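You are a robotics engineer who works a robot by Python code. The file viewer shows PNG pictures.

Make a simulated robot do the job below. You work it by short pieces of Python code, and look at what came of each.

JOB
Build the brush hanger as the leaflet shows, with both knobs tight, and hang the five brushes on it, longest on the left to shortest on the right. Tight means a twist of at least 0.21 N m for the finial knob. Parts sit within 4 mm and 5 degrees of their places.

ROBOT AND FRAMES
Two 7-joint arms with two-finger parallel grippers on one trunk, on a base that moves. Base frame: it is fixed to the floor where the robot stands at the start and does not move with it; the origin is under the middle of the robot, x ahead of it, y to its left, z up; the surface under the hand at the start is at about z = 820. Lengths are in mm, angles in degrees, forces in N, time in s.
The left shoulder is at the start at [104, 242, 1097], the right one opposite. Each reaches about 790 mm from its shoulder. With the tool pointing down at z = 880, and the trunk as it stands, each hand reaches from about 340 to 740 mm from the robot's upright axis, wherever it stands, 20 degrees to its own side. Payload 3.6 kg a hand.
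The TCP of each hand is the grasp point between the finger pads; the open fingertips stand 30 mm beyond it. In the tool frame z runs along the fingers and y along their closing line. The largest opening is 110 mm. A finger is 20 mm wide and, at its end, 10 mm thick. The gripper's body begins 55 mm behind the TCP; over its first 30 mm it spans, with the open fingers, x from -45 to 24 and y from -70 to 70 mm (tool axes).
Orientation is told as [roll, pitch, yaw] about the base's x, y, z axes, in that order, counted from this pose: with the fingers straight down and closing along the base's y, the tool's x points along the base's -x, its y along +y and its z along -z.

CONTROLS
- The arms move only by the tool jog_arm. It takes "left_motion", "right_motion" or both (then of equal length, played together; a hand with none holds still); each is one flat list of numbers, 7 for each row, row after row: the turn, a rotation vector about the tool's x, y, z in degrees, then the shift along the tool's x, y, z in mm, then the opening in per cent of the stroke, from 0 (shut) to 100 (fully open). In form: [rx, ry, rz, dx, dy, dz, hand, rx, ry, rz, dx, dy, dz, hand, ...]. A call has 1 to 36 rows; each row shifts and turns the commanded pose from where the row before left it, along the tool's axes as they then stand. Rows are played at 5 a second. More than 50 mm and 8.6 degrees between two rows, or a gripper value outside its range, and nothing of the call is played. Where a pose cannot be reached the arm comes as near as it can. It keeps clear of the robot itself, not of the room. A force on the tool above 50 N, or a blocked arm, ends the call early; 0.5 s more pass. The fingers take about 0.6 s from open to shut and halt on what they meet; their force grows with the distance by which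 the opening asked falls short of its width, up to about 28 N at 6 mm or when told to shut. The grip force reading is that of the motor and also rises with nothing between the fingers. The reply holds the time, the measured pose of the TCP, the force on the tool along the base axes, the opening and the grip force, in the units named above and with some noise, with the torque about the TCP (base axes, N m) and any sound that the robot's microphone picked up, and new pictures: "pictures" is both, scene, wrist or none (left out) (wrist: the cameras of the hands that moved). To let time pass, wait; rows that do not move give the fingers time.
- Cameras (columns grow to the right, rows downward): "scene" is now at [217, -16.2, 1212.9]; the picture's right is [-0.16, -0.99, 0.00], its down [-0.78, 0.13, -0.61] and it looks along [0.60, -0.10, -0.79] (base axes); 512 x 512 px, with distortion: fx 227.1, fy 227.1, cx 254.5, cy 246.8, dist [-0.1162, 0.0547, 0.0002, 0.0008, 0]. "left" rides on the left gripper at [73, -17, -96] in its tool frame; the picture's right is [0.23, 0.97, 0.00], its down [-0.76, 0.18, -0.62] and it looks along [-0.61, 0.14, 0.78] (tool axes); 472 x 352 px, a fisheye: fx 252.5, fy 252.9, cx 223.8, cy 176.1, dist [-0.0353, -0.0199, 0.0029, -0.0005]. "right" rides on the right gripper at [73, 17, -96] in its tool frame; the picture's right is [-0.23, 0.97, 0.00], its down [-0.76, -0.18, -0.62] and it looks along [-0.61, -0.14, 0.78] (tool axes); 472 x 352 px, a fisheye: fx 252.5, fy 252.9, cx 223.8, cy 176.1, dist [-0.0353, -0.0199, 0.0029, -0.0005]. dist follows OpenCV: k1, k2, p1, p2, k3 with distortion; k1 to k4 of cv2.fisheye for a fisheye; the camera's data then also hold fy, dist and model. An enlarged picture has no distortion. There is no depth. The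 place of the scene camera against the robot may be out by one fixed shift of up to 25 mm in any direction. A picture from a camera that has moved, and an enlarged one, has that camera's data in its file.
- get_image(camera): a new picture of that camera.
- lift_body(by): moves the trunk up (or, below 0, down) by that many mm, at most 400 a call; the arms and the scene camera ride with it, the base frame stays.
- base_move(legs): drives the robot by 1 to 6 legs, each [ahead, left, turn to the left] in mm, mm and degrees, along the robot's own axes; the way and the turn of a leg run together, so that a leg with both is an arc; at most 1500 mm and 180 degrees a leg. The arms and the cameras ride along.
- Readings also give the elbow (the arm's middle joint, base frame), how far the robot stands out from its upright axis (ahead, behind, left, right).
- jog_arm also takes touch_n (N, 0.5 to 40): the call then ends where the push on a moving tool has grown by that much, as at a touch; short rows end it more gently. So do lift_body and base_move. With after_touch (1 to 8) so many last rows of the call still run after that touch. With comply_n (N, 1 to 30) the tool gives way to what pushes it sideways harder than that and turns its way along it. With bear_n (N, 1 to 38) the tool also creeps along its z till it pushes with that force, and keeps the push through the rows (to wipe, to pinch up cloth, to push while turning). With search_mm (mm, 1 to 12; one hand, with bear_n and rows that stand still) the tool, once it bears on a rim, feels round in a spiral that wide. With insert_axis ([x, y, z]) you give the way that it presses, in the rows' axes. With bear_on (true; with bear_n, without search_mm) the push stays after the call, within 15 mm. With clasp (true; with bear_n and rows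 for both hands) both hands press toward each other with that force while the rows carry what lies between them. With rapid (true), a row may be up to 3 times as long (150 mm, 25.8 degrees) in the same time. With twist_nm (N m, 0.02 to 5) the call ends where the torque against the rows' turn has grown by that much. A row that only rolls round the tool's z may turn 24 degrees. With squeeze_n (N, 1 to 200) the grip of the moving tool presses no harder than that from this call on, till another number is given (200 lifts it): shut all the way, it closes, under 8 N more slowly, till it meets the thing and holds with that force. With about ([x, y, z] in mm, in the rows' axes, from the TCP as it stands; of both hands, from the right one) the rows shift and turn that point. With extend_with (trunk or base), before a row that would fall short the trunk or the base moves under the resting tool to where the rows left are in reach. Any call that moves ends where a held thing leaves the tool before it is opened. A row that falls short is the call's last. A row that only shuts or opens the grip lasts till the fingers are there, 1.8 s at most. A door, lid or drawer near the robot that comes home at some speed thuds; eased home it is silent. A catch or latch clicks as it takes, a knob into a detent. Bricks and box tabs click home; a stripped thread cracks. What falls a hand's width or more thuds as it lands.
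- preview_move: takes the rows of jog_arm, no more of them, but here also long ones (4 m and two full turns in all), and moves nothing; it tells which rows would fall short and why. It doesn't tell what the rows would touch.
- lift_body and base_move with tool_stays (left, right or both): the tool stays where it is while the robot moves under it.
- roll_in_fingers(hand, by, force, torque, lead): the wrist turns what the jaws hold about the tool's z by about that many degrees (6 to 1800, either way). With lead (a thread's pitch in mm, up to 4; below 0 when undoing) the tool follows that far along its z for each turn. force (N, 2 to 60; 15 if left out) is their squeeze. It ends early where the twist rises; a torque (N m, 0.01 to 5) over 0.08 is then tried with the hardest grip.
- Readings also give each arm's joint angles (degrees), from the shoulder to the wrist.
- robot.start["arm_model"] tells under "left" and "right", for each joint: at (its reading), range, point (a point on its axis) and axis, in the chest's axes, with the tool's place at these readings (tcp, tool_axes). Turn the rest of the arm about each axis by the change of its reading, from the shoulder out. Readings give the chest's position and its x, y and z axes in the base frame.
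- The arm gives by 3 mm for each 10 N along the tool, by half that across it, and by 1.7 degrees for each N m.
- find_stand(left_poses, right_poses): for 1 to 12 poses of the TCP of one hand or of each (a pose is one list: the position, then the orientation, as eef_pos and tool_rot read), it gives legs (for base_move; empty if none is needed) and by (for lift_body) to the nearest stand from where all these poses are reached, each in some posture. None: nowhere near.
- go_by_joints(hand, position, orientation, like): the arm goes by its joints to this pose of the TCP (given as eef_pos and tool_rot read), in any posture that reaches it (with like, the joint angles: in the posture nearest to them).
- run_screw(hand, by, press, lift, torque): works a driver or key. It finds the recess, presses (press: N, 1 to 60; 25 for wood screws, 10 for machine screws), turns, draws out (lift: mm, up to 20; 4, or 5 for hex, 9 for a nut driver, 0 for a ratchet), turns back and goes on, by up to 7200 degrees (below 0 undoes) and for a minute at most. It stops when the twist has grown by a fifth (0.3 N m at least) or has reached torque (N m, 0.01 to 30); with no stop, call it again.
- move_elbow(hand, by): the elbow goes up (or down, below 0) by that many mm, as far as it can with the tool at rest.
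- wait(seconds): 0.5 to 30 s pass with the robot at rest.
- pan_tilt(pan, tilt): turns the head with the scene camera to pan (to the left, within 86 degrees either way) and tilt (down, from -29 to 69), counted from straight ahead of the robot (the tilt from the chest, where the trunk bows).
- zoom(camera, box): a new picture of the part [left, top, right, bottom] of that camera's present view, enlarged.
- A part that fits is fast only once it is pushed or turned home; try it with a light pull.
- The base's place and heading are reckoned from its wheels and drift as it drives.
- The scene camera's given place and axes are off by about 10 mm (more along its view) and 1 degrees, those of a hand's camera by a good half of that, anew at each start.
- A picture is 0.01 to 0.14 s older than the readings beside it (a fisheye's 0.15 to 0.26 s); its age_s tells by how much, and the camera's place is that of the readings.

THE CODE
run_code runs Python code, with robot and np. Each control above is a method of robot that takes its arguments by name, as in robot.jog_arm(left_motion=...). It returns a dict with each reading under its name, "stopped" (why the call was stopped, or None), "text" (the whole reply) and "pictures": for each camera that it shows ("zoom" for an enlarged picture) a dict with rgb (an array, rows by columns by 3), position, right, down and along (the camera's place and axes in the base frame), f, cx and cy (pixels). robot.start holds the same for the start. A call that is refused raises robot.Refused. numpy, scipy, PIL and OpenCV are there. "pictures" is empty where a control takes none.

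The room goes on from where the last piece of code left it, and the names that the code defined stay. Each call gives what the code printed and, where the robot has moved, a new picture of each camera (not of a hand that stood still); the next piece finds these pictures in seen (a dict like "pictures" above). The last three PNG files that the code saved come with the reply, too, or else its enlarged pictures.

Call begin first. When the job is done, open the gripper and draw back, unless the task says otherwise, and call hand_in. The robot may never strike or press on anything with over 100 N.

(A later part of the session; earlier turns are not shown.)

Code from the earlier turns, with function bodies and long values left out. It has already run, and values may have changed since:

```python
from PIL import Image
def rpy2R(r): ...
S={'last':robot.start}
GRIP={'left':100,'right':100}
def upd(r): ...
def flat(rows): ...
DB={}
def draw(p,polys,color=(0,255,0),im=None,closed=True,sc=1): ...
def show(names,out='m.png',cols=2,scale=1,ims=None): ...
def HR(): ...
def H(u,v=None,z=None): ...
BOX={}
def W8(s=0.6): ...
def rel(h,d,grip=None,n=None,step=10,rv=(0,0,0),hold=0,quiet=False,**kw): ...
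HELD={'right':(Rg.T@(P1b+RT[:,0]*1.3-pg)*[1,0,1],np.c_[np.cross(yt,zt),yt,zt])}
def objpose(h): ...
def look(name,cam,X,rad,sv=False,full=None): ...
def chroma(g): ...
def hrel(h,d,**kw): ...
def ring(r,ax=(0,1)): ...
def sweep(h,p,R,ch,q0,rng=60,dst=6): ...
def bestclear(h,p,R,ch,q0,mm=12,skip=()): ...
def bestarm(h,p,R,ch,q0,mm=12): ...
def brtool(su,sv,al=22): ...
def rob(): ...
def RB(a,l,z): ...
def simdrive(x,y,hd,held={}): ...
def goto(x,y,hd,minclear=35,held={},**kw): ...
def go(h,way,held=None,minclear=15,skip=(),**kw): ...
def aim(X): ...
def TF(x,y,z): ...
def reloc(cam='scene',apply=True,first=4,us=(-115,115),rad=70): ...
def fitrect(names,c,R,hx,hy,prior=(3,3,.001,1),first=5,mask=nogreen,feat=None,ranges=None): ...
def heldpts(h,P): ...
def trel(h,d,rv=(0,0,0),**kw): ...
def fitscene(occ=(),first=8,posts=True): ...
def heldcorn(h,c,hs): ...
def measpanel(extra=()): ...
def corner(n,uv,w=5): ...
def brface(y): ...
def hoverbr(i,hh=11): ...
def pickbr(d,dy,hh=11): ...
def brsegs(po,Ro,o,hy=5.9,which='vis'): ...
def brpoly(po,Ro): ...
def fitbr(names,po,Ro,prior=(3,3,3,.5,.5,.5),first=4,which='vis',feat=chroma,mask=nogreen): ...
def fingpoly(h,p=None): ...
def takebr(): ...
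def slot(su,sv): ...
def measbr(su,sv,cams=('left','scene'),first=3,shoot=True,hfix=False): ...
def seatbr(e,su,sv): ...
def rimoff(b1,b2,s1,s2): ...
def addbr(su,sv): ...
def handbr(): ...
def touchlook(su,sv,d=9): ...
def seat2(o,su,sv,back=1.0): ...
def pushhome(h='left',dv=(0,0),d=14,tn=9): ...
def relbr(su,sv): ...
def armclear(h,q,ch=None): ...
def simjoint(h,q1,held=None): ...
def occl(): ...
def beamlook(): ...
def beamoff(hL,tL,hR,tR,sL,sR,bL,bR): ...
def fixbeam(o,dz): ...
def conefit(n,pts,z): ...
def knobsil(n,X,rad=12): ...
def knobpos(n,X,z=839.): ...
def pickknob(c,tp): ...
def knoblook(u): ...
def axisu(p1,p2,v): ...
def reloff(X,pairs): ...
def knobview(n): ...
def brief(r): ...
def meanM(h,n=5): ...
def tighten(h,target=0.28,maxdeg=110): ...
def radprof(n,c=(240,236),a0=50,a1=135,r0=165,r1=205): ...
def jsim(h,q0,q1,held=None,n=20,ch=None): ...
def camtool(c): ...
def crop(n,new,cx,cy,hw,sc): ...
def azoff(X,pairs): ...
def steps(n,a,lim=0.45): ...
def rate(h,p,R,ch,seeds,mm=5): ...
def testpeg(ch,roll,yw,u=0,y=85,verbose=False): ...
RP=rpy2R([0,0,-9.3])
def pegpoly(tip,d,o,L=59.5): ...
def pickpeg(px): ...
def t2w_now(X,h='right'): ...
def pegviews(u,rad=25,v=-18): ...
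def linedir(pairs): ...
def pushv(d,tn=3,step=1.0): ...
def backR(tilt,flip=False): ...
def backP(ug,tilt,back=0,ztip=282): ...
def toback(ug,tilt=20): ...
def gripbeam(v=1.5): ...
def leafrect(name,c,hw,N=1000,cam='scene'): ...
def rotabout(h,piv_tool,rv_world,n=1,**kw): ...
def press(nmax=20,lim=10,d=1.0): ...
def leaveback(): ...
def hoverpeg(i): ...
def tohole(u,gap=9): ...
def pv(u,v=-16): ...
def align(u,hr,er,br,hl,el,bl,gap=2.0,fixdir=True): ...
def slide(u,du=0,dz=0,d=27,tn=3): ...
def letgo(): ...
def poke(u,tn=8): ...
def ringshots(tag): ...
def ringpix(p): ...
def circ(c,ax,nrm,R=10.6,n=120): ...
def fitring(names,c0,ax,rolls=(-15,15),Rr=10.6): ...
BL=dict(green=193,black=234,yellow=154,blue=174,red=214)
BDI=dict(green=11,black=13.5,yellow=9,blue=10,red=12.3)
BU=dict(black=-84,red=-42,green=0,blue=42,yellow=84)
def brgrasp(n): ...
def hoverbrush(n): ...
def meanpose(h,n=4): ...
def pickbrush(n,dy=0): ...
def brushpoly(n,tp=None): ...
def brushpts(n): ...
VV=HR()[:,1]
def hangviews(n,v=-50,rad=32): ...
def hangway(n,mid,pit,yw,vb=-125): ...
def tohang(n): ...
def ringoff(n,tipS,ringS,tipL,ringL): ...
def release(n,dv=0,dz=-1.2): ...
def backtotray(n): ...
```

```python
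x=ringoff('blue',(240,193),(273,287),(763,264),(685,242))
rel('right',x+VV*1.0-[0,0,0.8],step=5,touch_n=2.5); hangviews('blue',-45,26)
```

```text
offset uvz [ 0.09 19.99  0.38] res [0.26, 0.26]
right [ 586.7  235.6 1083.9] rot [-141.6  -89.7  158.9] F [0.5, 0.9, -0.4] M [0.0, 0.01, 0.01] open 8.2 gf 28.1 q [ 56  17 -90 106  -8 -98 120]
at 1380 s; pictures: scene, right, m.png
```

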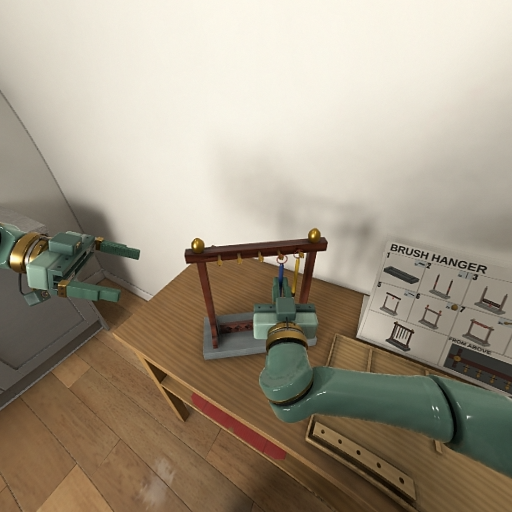

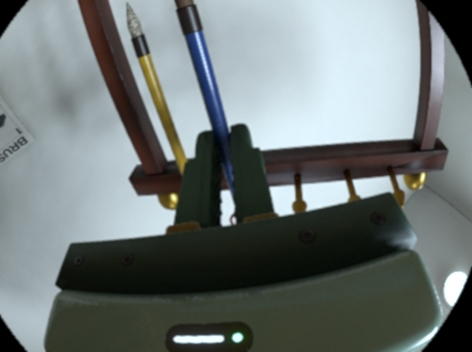

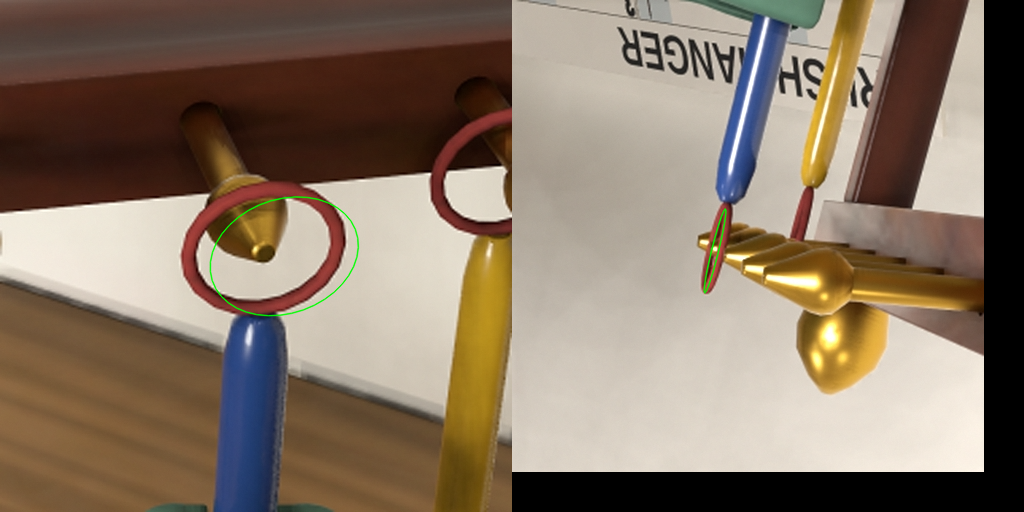

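```python
def slideon(n,du=0,dv=23.5):
    r=hrel('right',[du,dv,-4.0],step=2,touch_n=2.5,quiet=True); assert not r['stopped']
    r=hrel('right',[0,0,-5.0],step=1,touch_n=2.5,quiet=True); print(r['stopped'])
    hangviews(n,-28,26)
slideon('blue',-0.3)
```

```text
None
at 1385 s; pictures: scene, right, m.png
```

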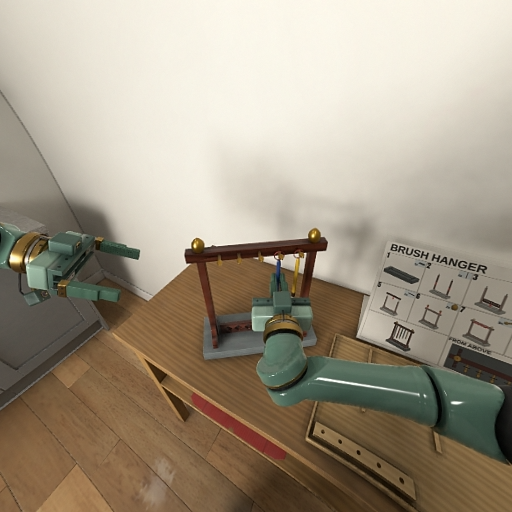

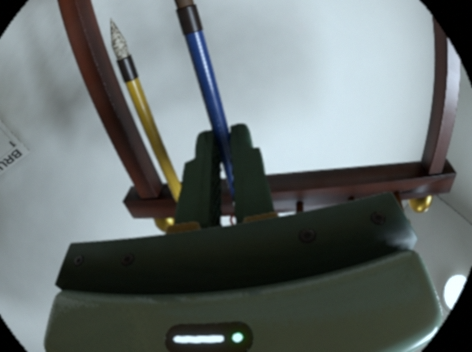

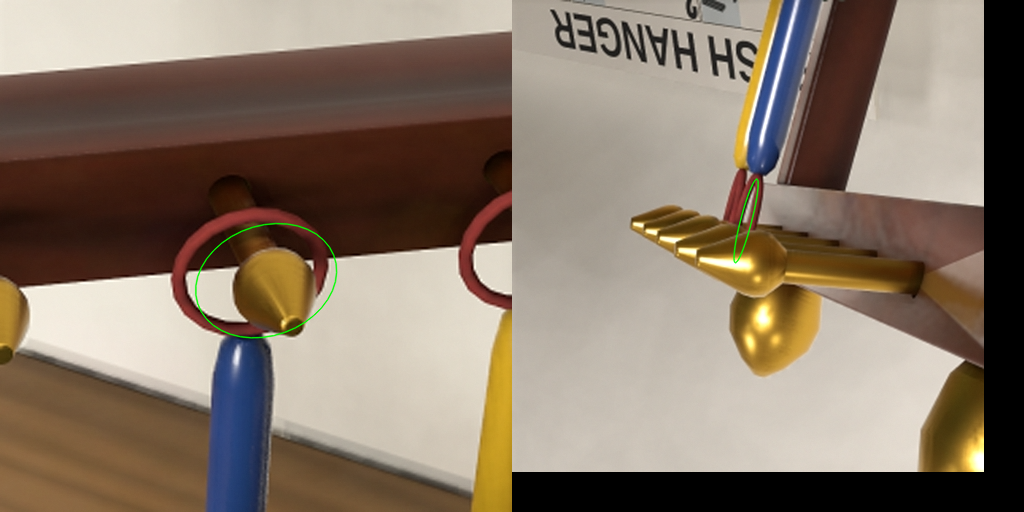

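```python
release('blue',0,-1.2); DB['s_blue']=DB['s']; DB['l_blue']=DB['l']
backtotray('blue'); hoverbrush('green')
i1=np.array(Image.open('m.png').resize((512,512))); show(['s_blue','a'],ims=[DB['s_blue']['rgb'],i1])
```

```text
right [ 548.   222.4 1073.5] rot [-162.3  -89.3  179.8] F [0.8, -0.1, 0.4] M [-0.01, 0.0, -0.03] open 23.1 gf 0.0 q [  52   19  -91  112  -11 -104  121]
plan clear (111.1, 'hand-peg0') marg 13
right [ 543.1 -343.   991.2] rot [-0.2 -0.3 -9. ] F [0.3, -0.9, -0.2] M [-0.01, -0.02, -0.02] open 23.1 gf 0.0 q [ 56  87 -70  92 112 -85  49]
plan clear (118.1, 'hand-leaf') marg 44
right [ 518.4 -461.4  884.8] rot [-0.2 -0.3 -9.4] F [0.1, 0.2, 1.0] M [-0.01, 0.0, -0.01] open 23.1 gf 0.1 q [ 46  79 -78  59 119 -65  13]
at 1400 s; pictures: scene, right, m.png
```

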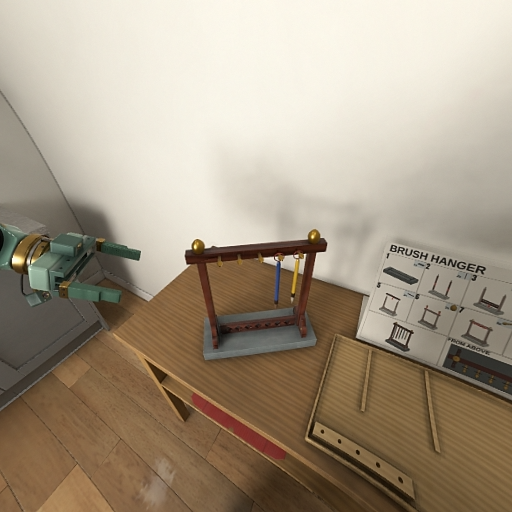

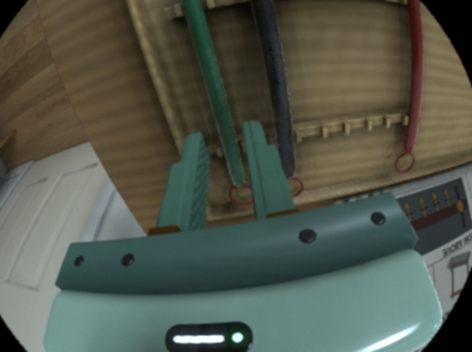

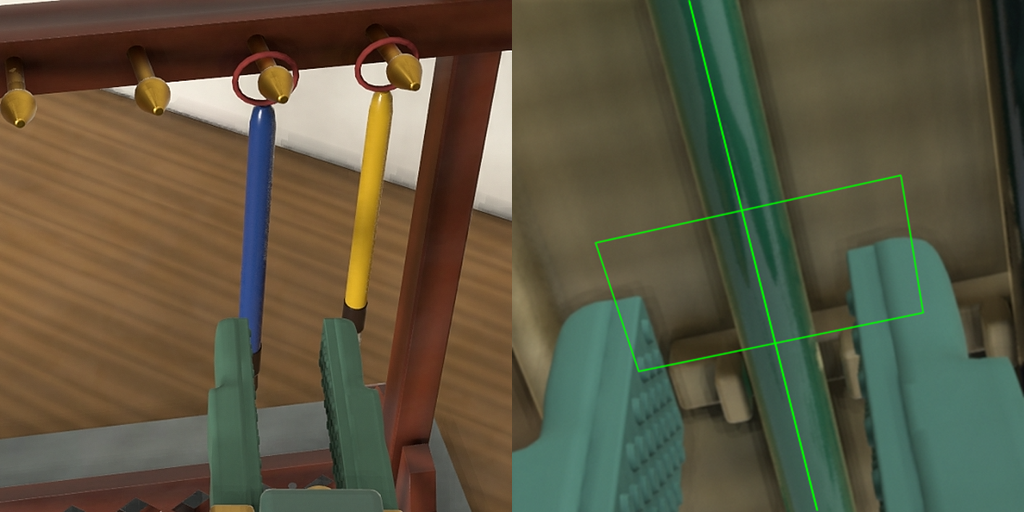

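```python
GX=64
pickbrush('green',0.5); tohang('green')
```

```text
right [ 515.7 -459.4  858.6] rot [-0.2 -0.3 -9. ] F [0.9, -0.3, 0.1] M [-0.02, 0.02, 0.01] open 9.4 gf 27.7 q [ 44  76 -78  56 120 -62  10]
ring in tool [-64.6   -0.5   20.74]
plan clear (21.0, 'held-peg0') marg 12
right [ 550.9  265.3 1084. ] rot [-117.4  -89.5  134.6] F [-0.2, 0.7, -0.5] M [0.01, 0.05, 0.03] open 9.4 gf 28.5 q [  54   11  -90  107   -7 -106  119]
at 1418 s; pictures: scene, right, m.png
```

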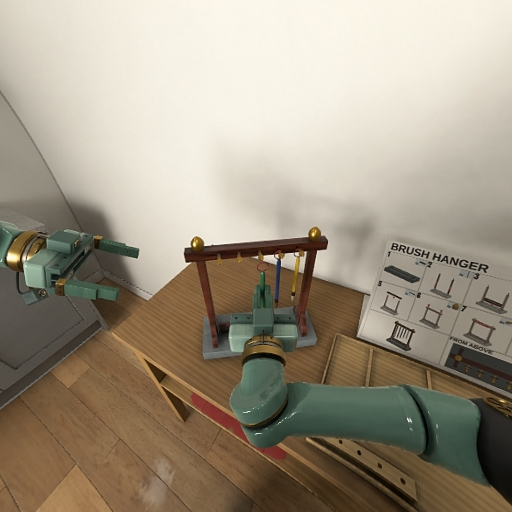

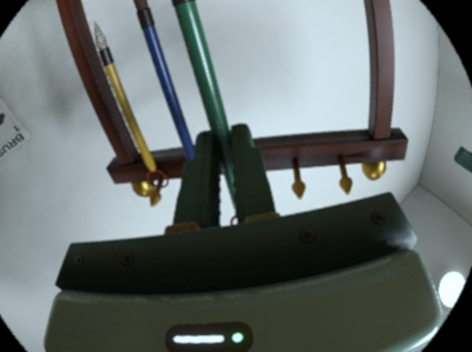

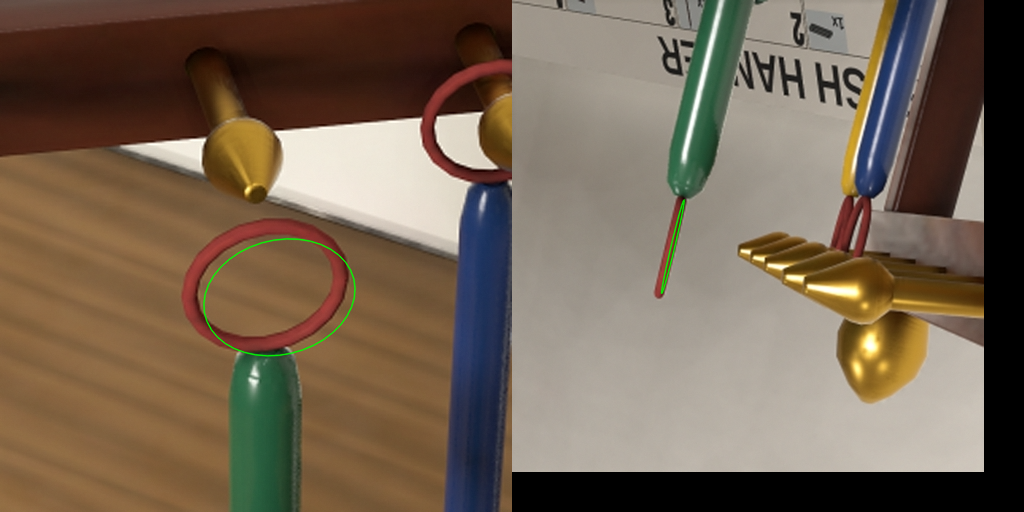

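```python
x=ringoff('green',(255,192),(265,286),(767,266),(670,247))
rel('right',x+VV*1.0-[0,0,0.8],step=5,touch_n=2.5); hangviews('green',-45,26)
```

```text
offset uvz [ 2.24 22.18 -1.42] res [0.1, 0.1]
right [ 570.   274.2 1082.7] rot [-119.8  -89.6  137. ] F [-0.8, -0.8, 0.1] M [0.01, 0.0, 0.03] open 9.4 gf 28.0 q [  56   10  -90  102   -7 -102  119]
at 1420 s; pictures: scene, right, m.png
```

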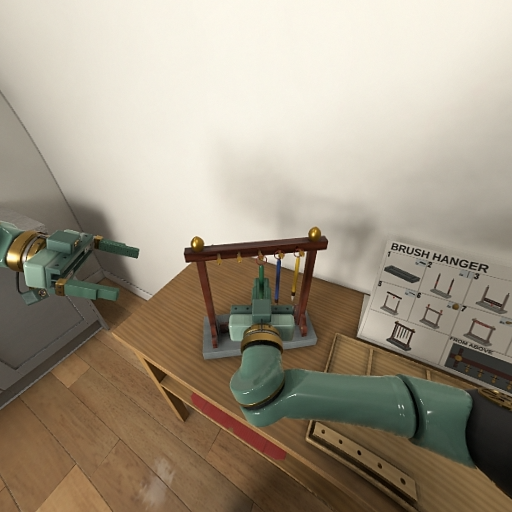

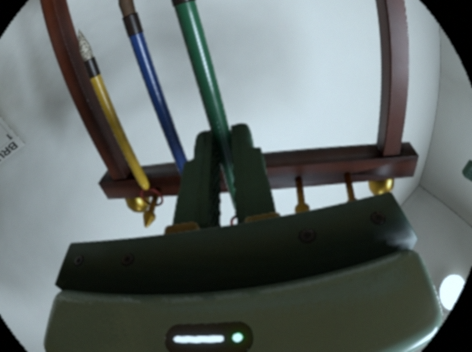

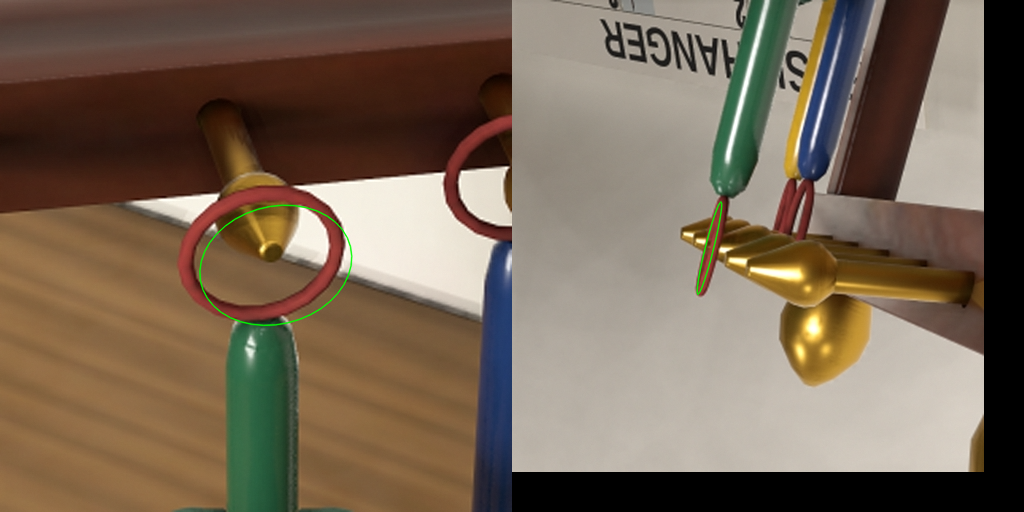

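```python
slideon('green',-0.3,24)
```

```text
None
at 1425 s; pictures: scene, right, m.png
```

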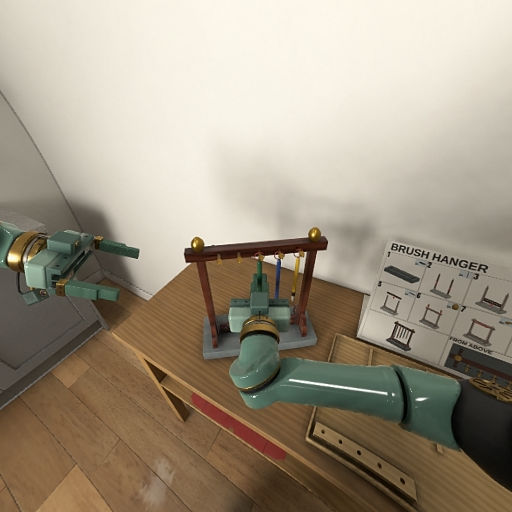

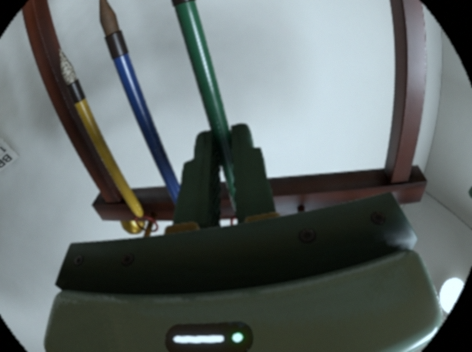

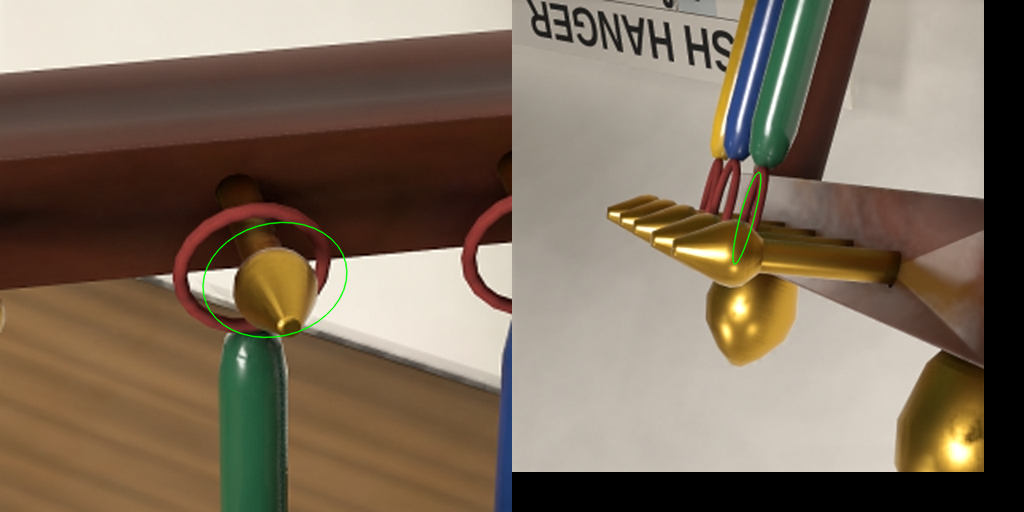

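```python
def nextbrush(n,m,dv=0,dz=-1.2):
    release(n,dv,dz); DB['s_']=DB['s']; backtotray(n); hoverbrush(m)
    i1=np.array(Image.open('m.png').resize((512,512))); show(['s_','a'],ims=[DB['s_']['rgb'],i1])
nextbrush('green','red',0,-1.6)
```

```text
right [ 532.7  260.6 1070.6] rot [-109.   -89.7  126.2] F [-0.1, -0.5, 0.1] M [-0.02, -0.01, -0.06] open 24.4 gf 0.1 q [  52   12  -92  108   -8 -108  120]
plan clear (107.1, 'hand-peg-42') marg 12
right [ 539.9 -342.5  988.5] rot [-0.2  0.  -9.5] F [0.0, 0.0, 0.0] M [0.03, -0.01, 0.02] open 24.4 gf 0.0 q [ 51  87 -65  93 112 -86  50]
plan clear (119.2, 'hand-leaf') marg 49
right [ 539.4 -310.3  884.2] rot [-0.  -0.2 -9.4] F [0.0, 0.4, 0.3] M [0.02, 0.03, -0.01] open 25.3 gf 0.2 q [ 46  78 -73  87 100 -70  49]
at 1438 s; pictures: scene, right, m.png
```

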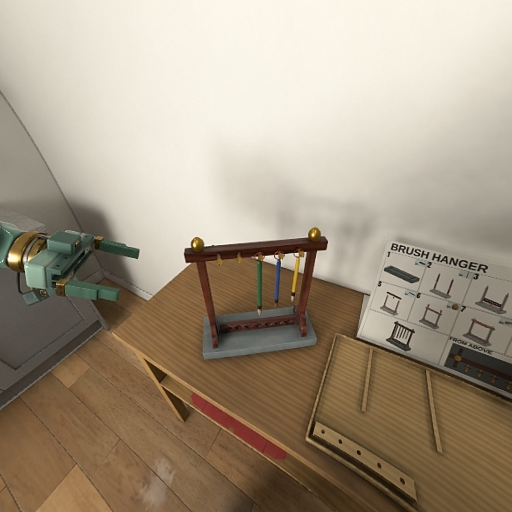

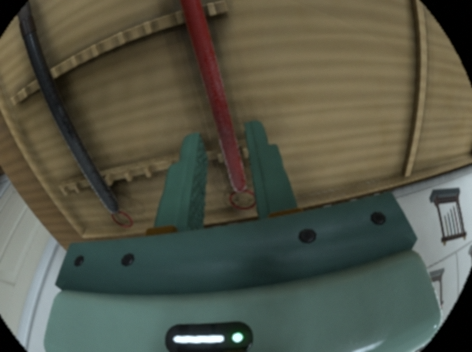

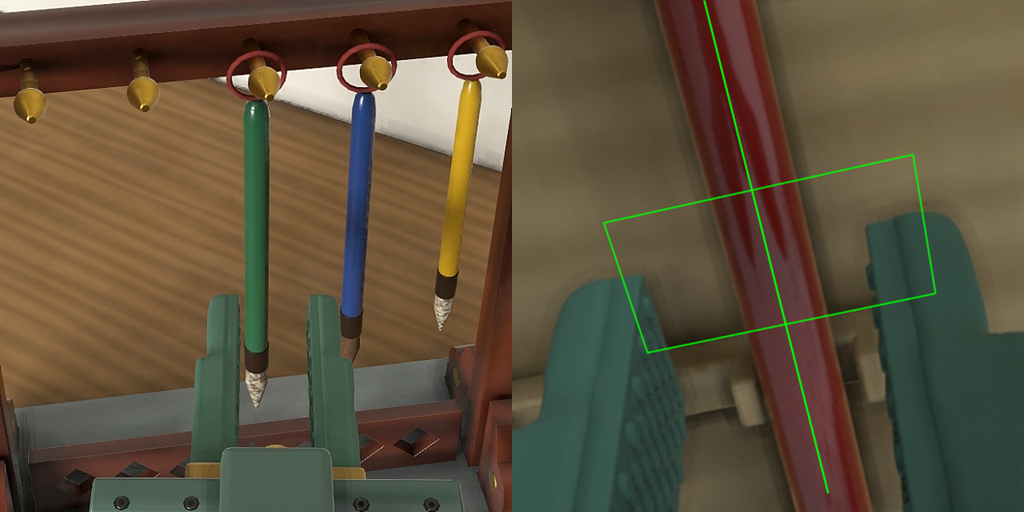

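```python
pickbrush('red',0.2); tohang('red')
```

```text
right [ 540.4 -310.9  860.1] rot [-0.  -0.2 -9.5] F [-0.5, 0.5, -0.4] M [0.03, 0.01, -0.04] open 10.1 gf 27.7 q [ 45  75 -73  84  99 -67  47]
ring in tool [-64.26  -0.5   21.44]
plan clear (21.0, 'held-peg-42') marg 11
right [ 531.7  302.7 1083.2] rot [ 152.   -89.7 -134.4] F [0.6, -0.2, -0.5] M [-0.03, 0.02, -0.01] open 10.1 gf 28.0 q [  55    4  -92  102   -4 -109  122]
at 1456 s; pictures: scene, right, m.png
```

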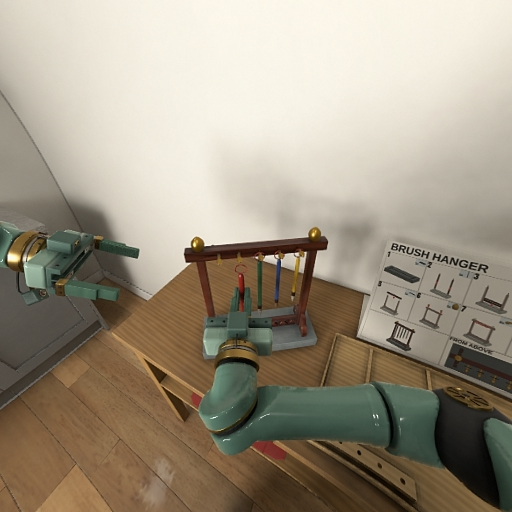

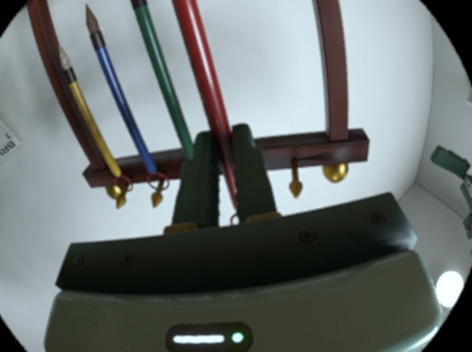

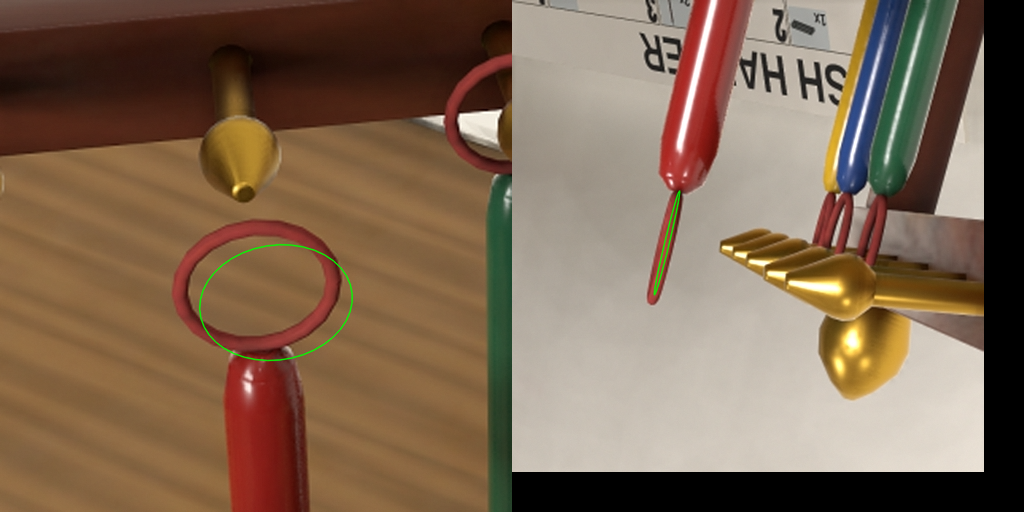

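```python
x=ringoff('red',(243,193),(257,286),(765,274),(666,247))
rel('right',x+VV*1.0-[0,0,0.8],step=5,touch_n=2.5); hangviews('red',-45,26)
```

```text
offset uvz [-0.28 20.46  0.01] res [0.03, 0.03]
right [ 550.2  311.4 1082. ] rot [ 148.6  -89.7 -131. ] F [0.5, -0.3, 0.1] M [-0.04, 0.01, 0.02] open 10.1 gf 27.6 q [  57    3  -93   98   -4 -106  123]
at 1458 s; pictures: scene, right, m.png
```

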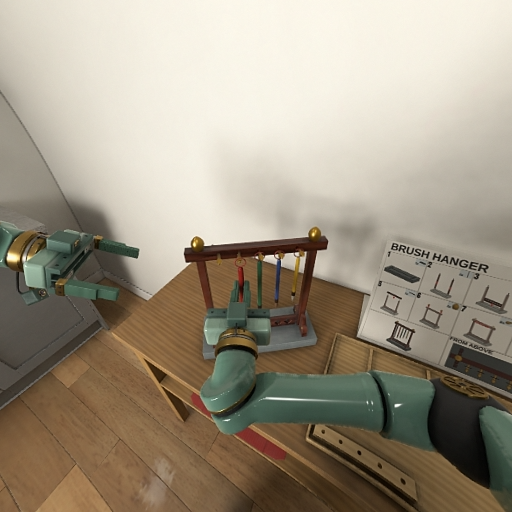

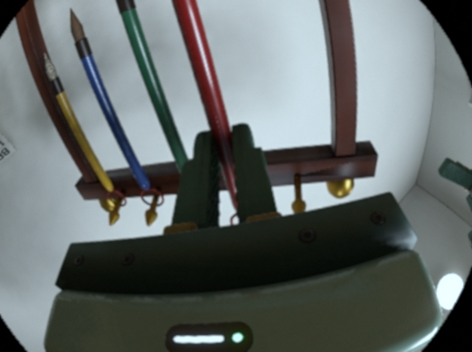

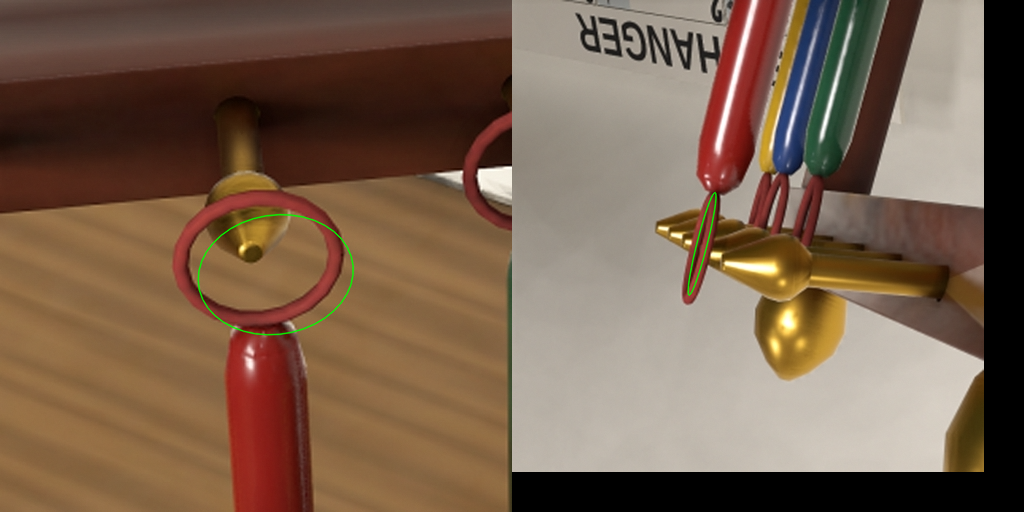

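```python
hrel('right',[-0.8,0,1.0],n=1,quiet=True); slideon('red',0,25)
```

```text
None
at 1464 s; pictures: scene, right, m.png
```

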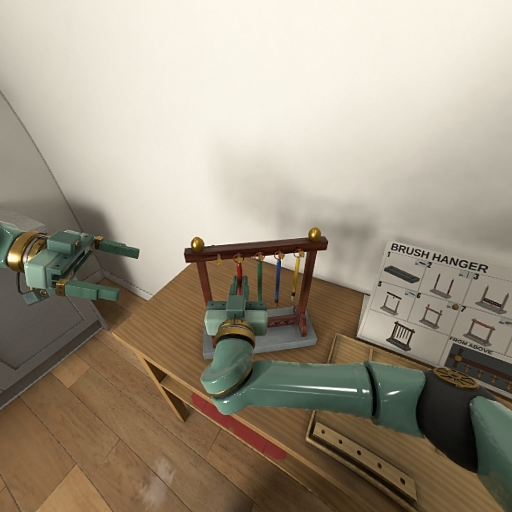

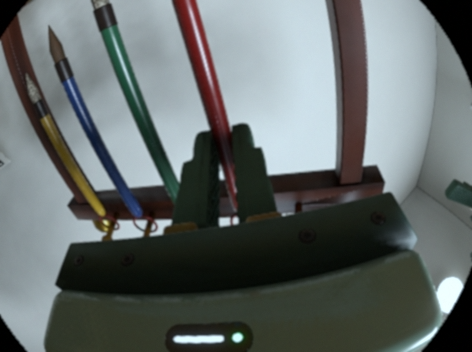

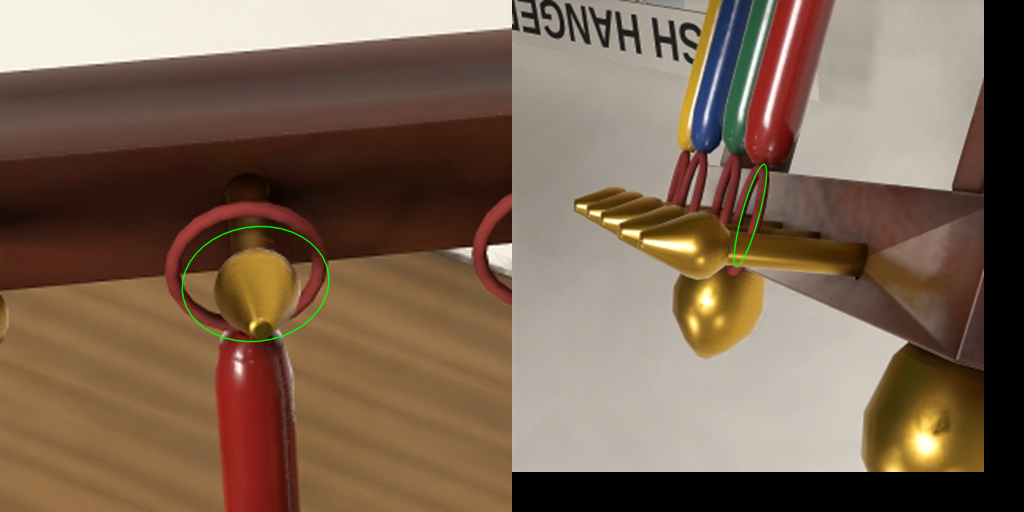

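```python
nextbrush('red','black',0.8,-1.9)
```

```text
right [ 513.3  298.7 1071.2] rot [ 161.6  -89.9 -144.1] F [0.1, -0.4, 0.9] M [0.0, 0.05, 0.0] open 25.1 gf 0.1 q [  53    4  -94  103   -5 -112  124]
plan clear (109.1, 'hand-peg-84') marg 12
right [ 542.8 -342.1  990.8] rot [-0.1  0.1 -9.2] F [0.5, -0.1, -0.3] M [0.0, 0.0, 0.0] open 25.1 gf 0.1 q [ 53  87 -66  92 112 -87  50]
plan clear (119.2, 'hand-leaf') marg 48
right [ 523.  -421.9  885.2] rot [ 0.1 -0.3 -9.2] F [-1.3, 0.2, -0.1] M [-0.01, 0.01, 0.0] open 25.9 gf 0.1 q [ 42  81 -72  70 113 -66  23]
at 1478 s; pictures: scene, right, m.png
```

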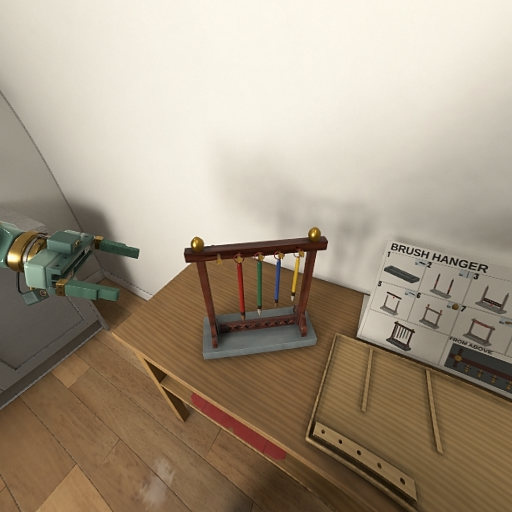

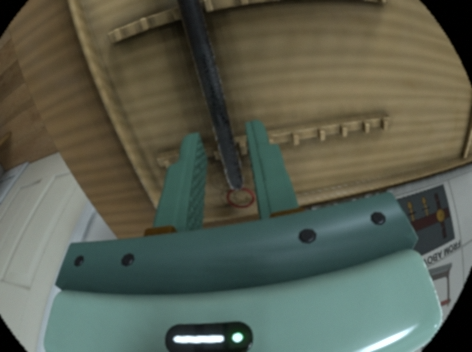

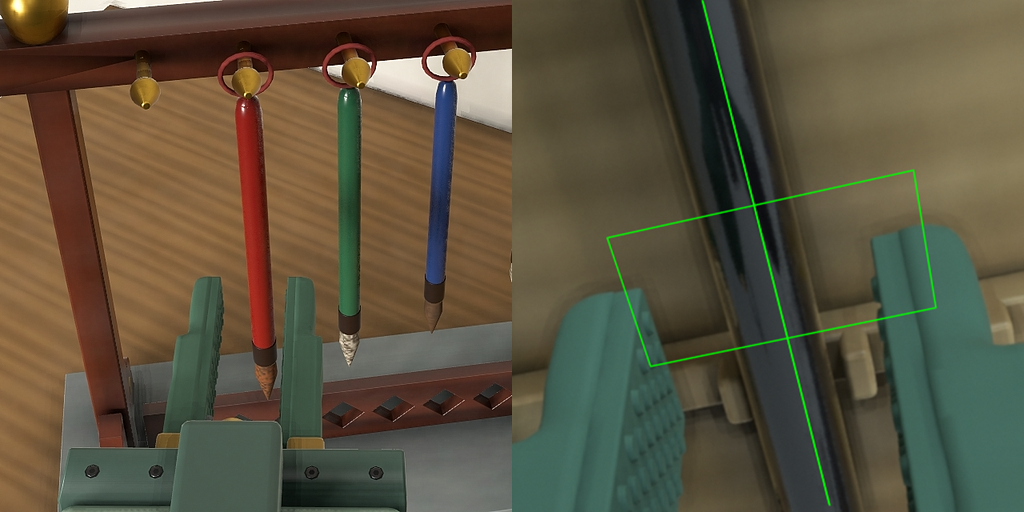

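```python
pickbrush('black',-1.3); tohang('black')
```

```text
right [ 521.3 -422.5  858.4] rot [ 0.1 -0.2 -9.2] F [-0.2, 0.1, 0.7] M [-0.03, 0.09, -0.05] open 11.0 gf 28.3 q [ 44  78 -77  66 114 -62  20]
ring in tool [-64.96  -0.5   19.39]
plan clear (21.0, 'held-peg-84') marg 11
right [ 514.6  342.6 1082.6] rot [-162.1  -89.6  179.7] F [-0.3, 0.5, -0.6] M [0.01, 0.02, -0.02] open 11.0 gf 28.3 q [  58   -4  -96   95    1 -114  127]
at 1496 s; pictures: scene, right, m.png
```

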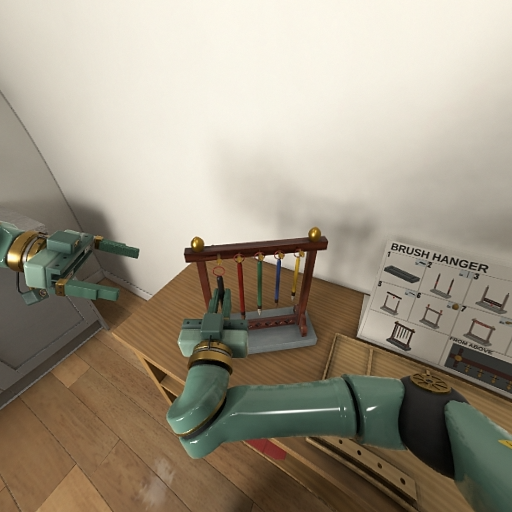

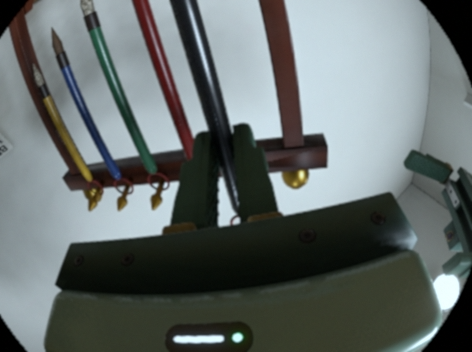

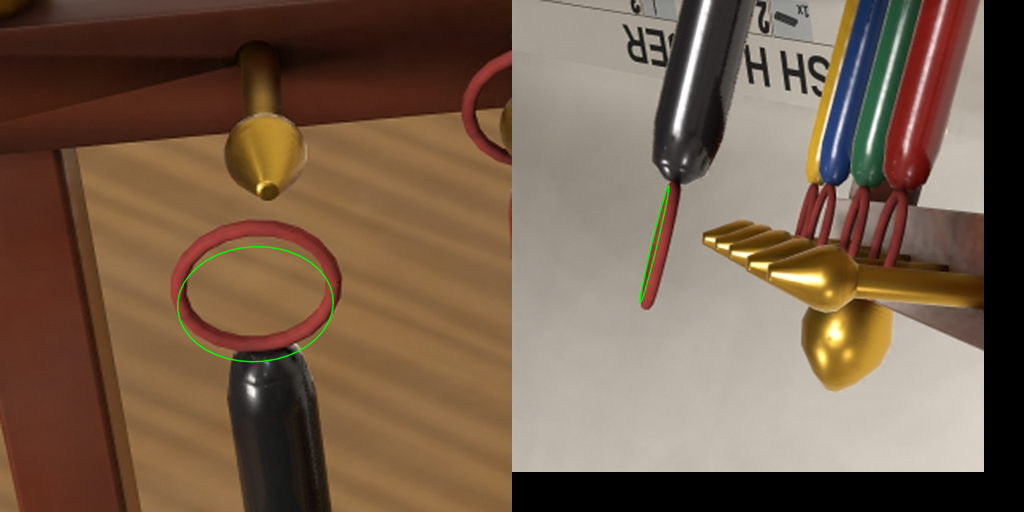

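```python
x=ringoff('black',(267,190),(256,286),(770,274),(660,246))
rel('right',x+VV*1.0-[0,0,0.2],step=5,touch_n=2.5); hangviews('black',-45,26)
```

```text
offset uvz [ 1.73 20.41 -0.13] res [0.15, 0.15]
right [ 536.7  349.9 1082. ] rot [-171.2  -89.7 -171.4] F [-0.4, 0.5, 0.1] M [-0.01, 0.0, 0.0] open 11.0 gf 28.6 q [  60   -5  -96   90    0 -109  127]
at 1498 s; pictures: scene, right, m.png
```

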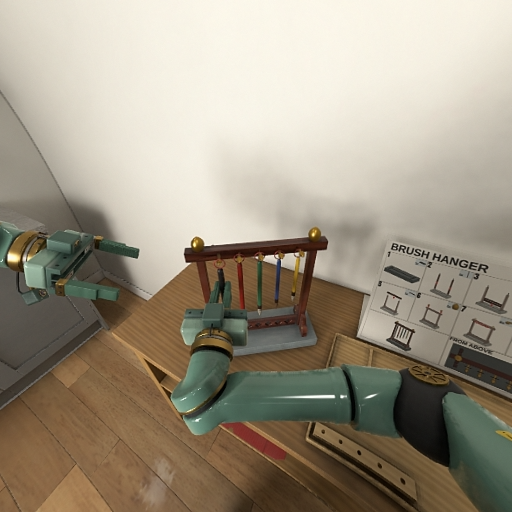

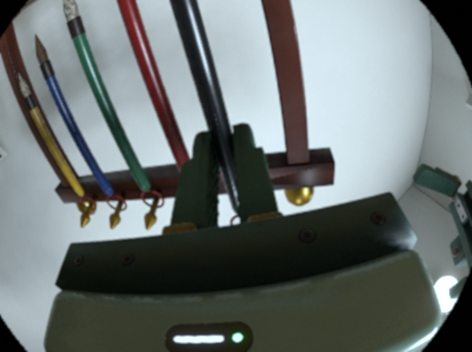

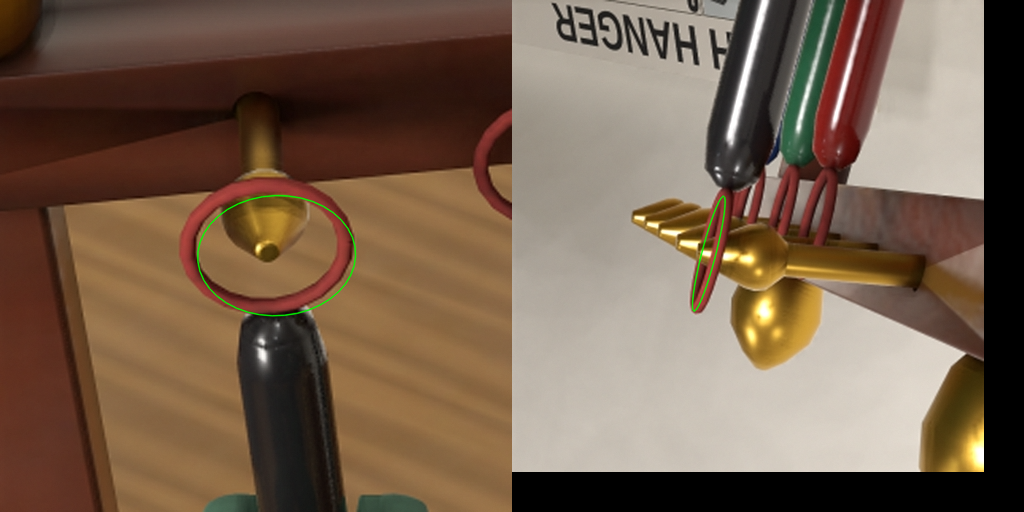

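```python
slideon('black',-1.2,23.7)
```

```text
None
at 1503 s; pictures: scene, right, m.png
```

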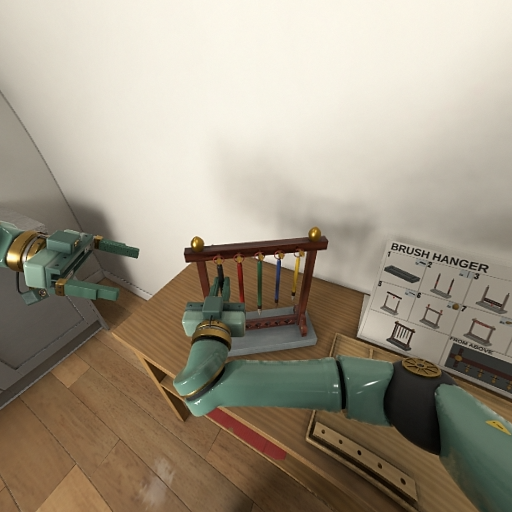

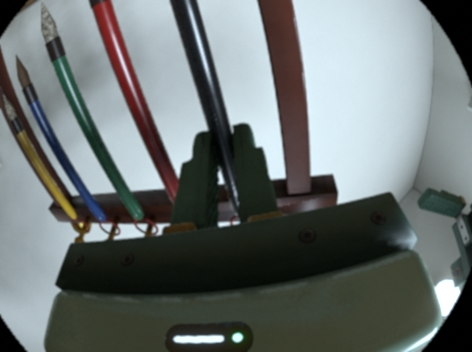

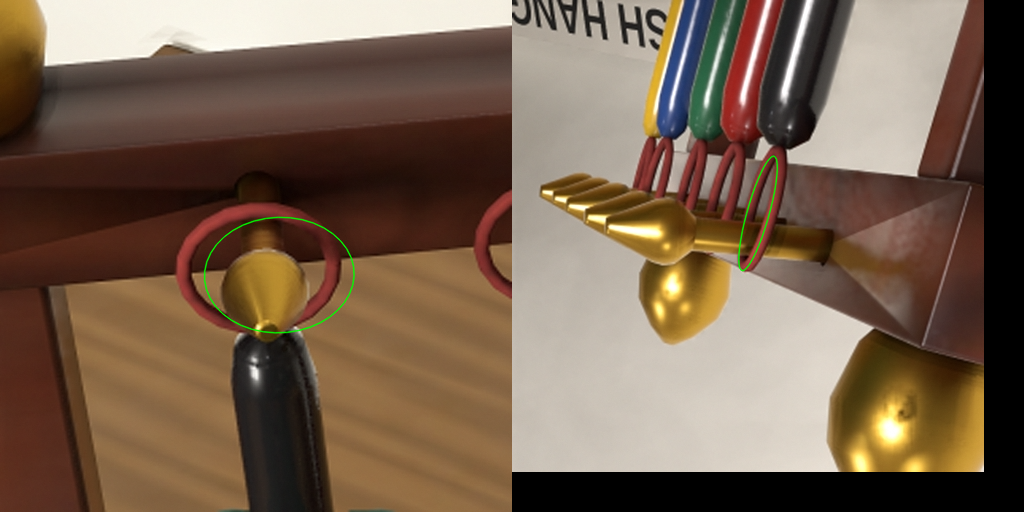

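```python
release('black',-0.7,-1.3); BOX['br_black']=(H(-84,-25,175),HR(),np.array([12,8,122]))
go('right',[(np.array([590,-10,1040]),rpy2R([0,-42,10])),(np.array([540,-100,1060]),RP)],grip=100)
W8(3); look('s','scene',H(0,-10,170),185); show(['s'],scale=2)
```

```text
right [ 495.5  336.6 1071.1] rot [-123.3  -89.2  140.7] F [-0.1, 0.7, -0.6] M [0.0, -0.01, -0.01] open 26.2 gf 0.1 q [  54   -4  -97   96   -2 -116  127]
plan clear (109.0, 'hand-peg-84') marg 12
right [ 539.4 -100.5 1058.7] rot [ 0.1  0.1 -9.4] F [-0.2, -0.1, 1.1] M [0.01, 0.01, 0.02] open 110.2 gf 0.0 q [  74   67  -73  117  119 -113  106]
at 1517 s; pictures: scene, right, m.png
```

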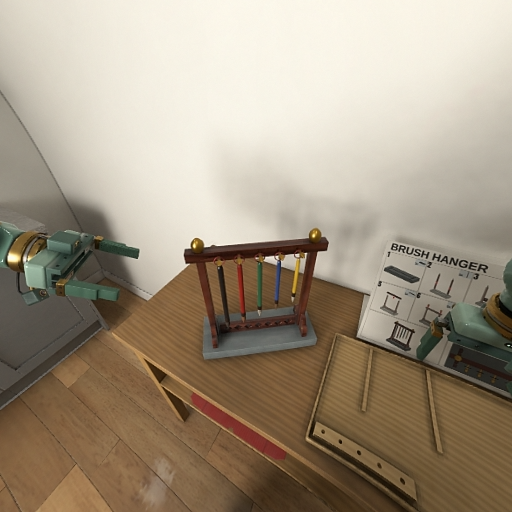

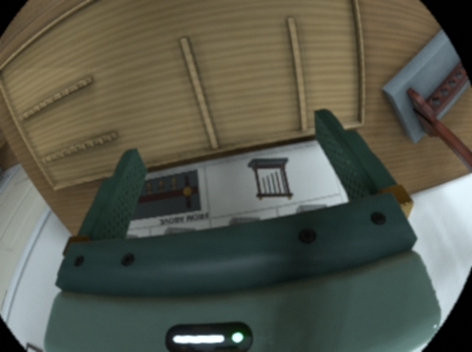

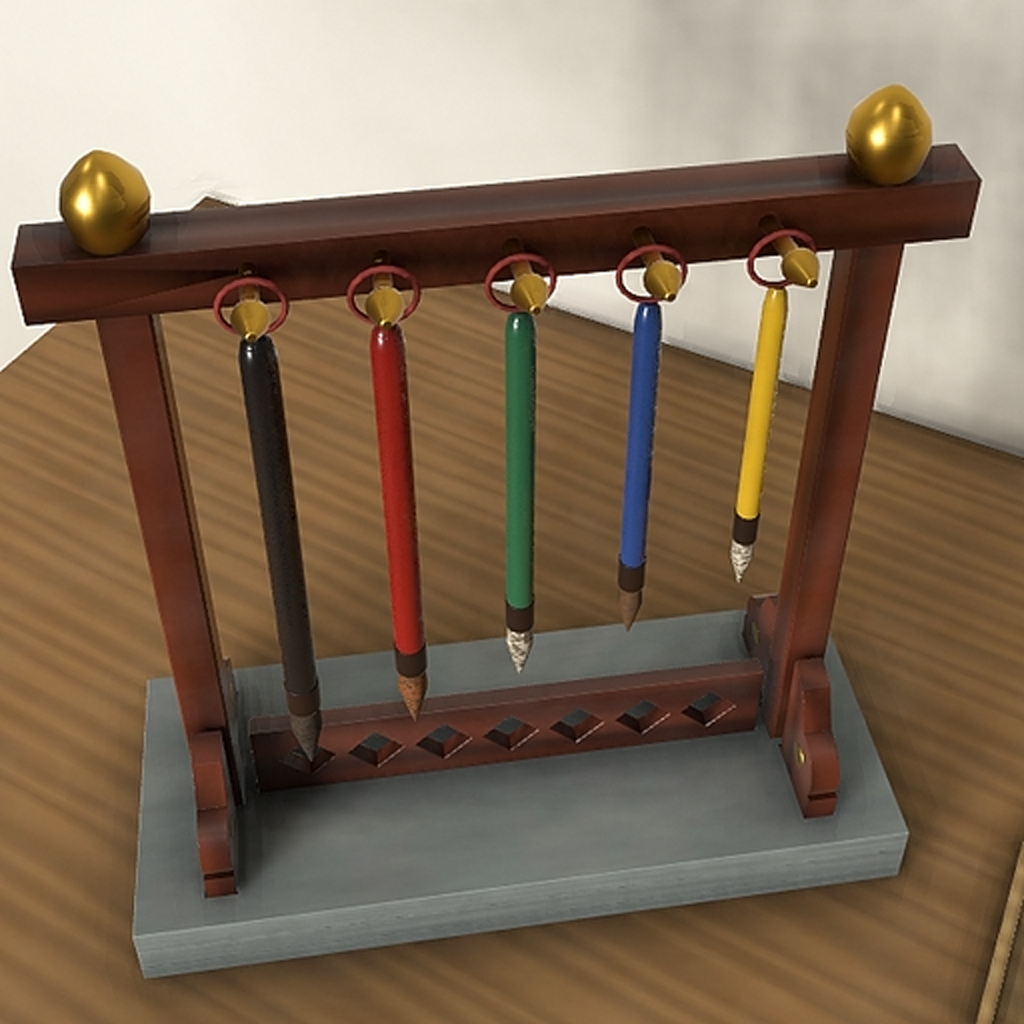

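```python
X=H(-125,-5,300)
look('n1','left',X,45); look('n2','left',H(-125,0,20),75); look('n3','left',H(0,-30,293),35); look('n4','left',H(-60,-10,170),160)
def framepolys():
    L=[]
    for u in (-125.3,125.3):
        L.append(H(np.array([[u-8.6,-8.6,0],[u-8.6,-8.6,276],[u-8.6,8.6,276],[u-8.6,8.6,0]])))
    L.append(H(np.array([[-156,-11,276],[-156,11,276],[-156,11,298.5],[-156,-11,298.5]])))
    L.append(H(np.array([[-160,-61,0],[-160,61,0],[160,61,0],[160,-61,0]])))
    return L
nm=[n for n in ['n1','n2','n3','n4'] if n in DB]
show(nm,ims=[draw(n,framepolys()) for n in nm])
```

```text
n2 out of view [314.04 -42.97]
at 1517 s; pictures: m.png
```

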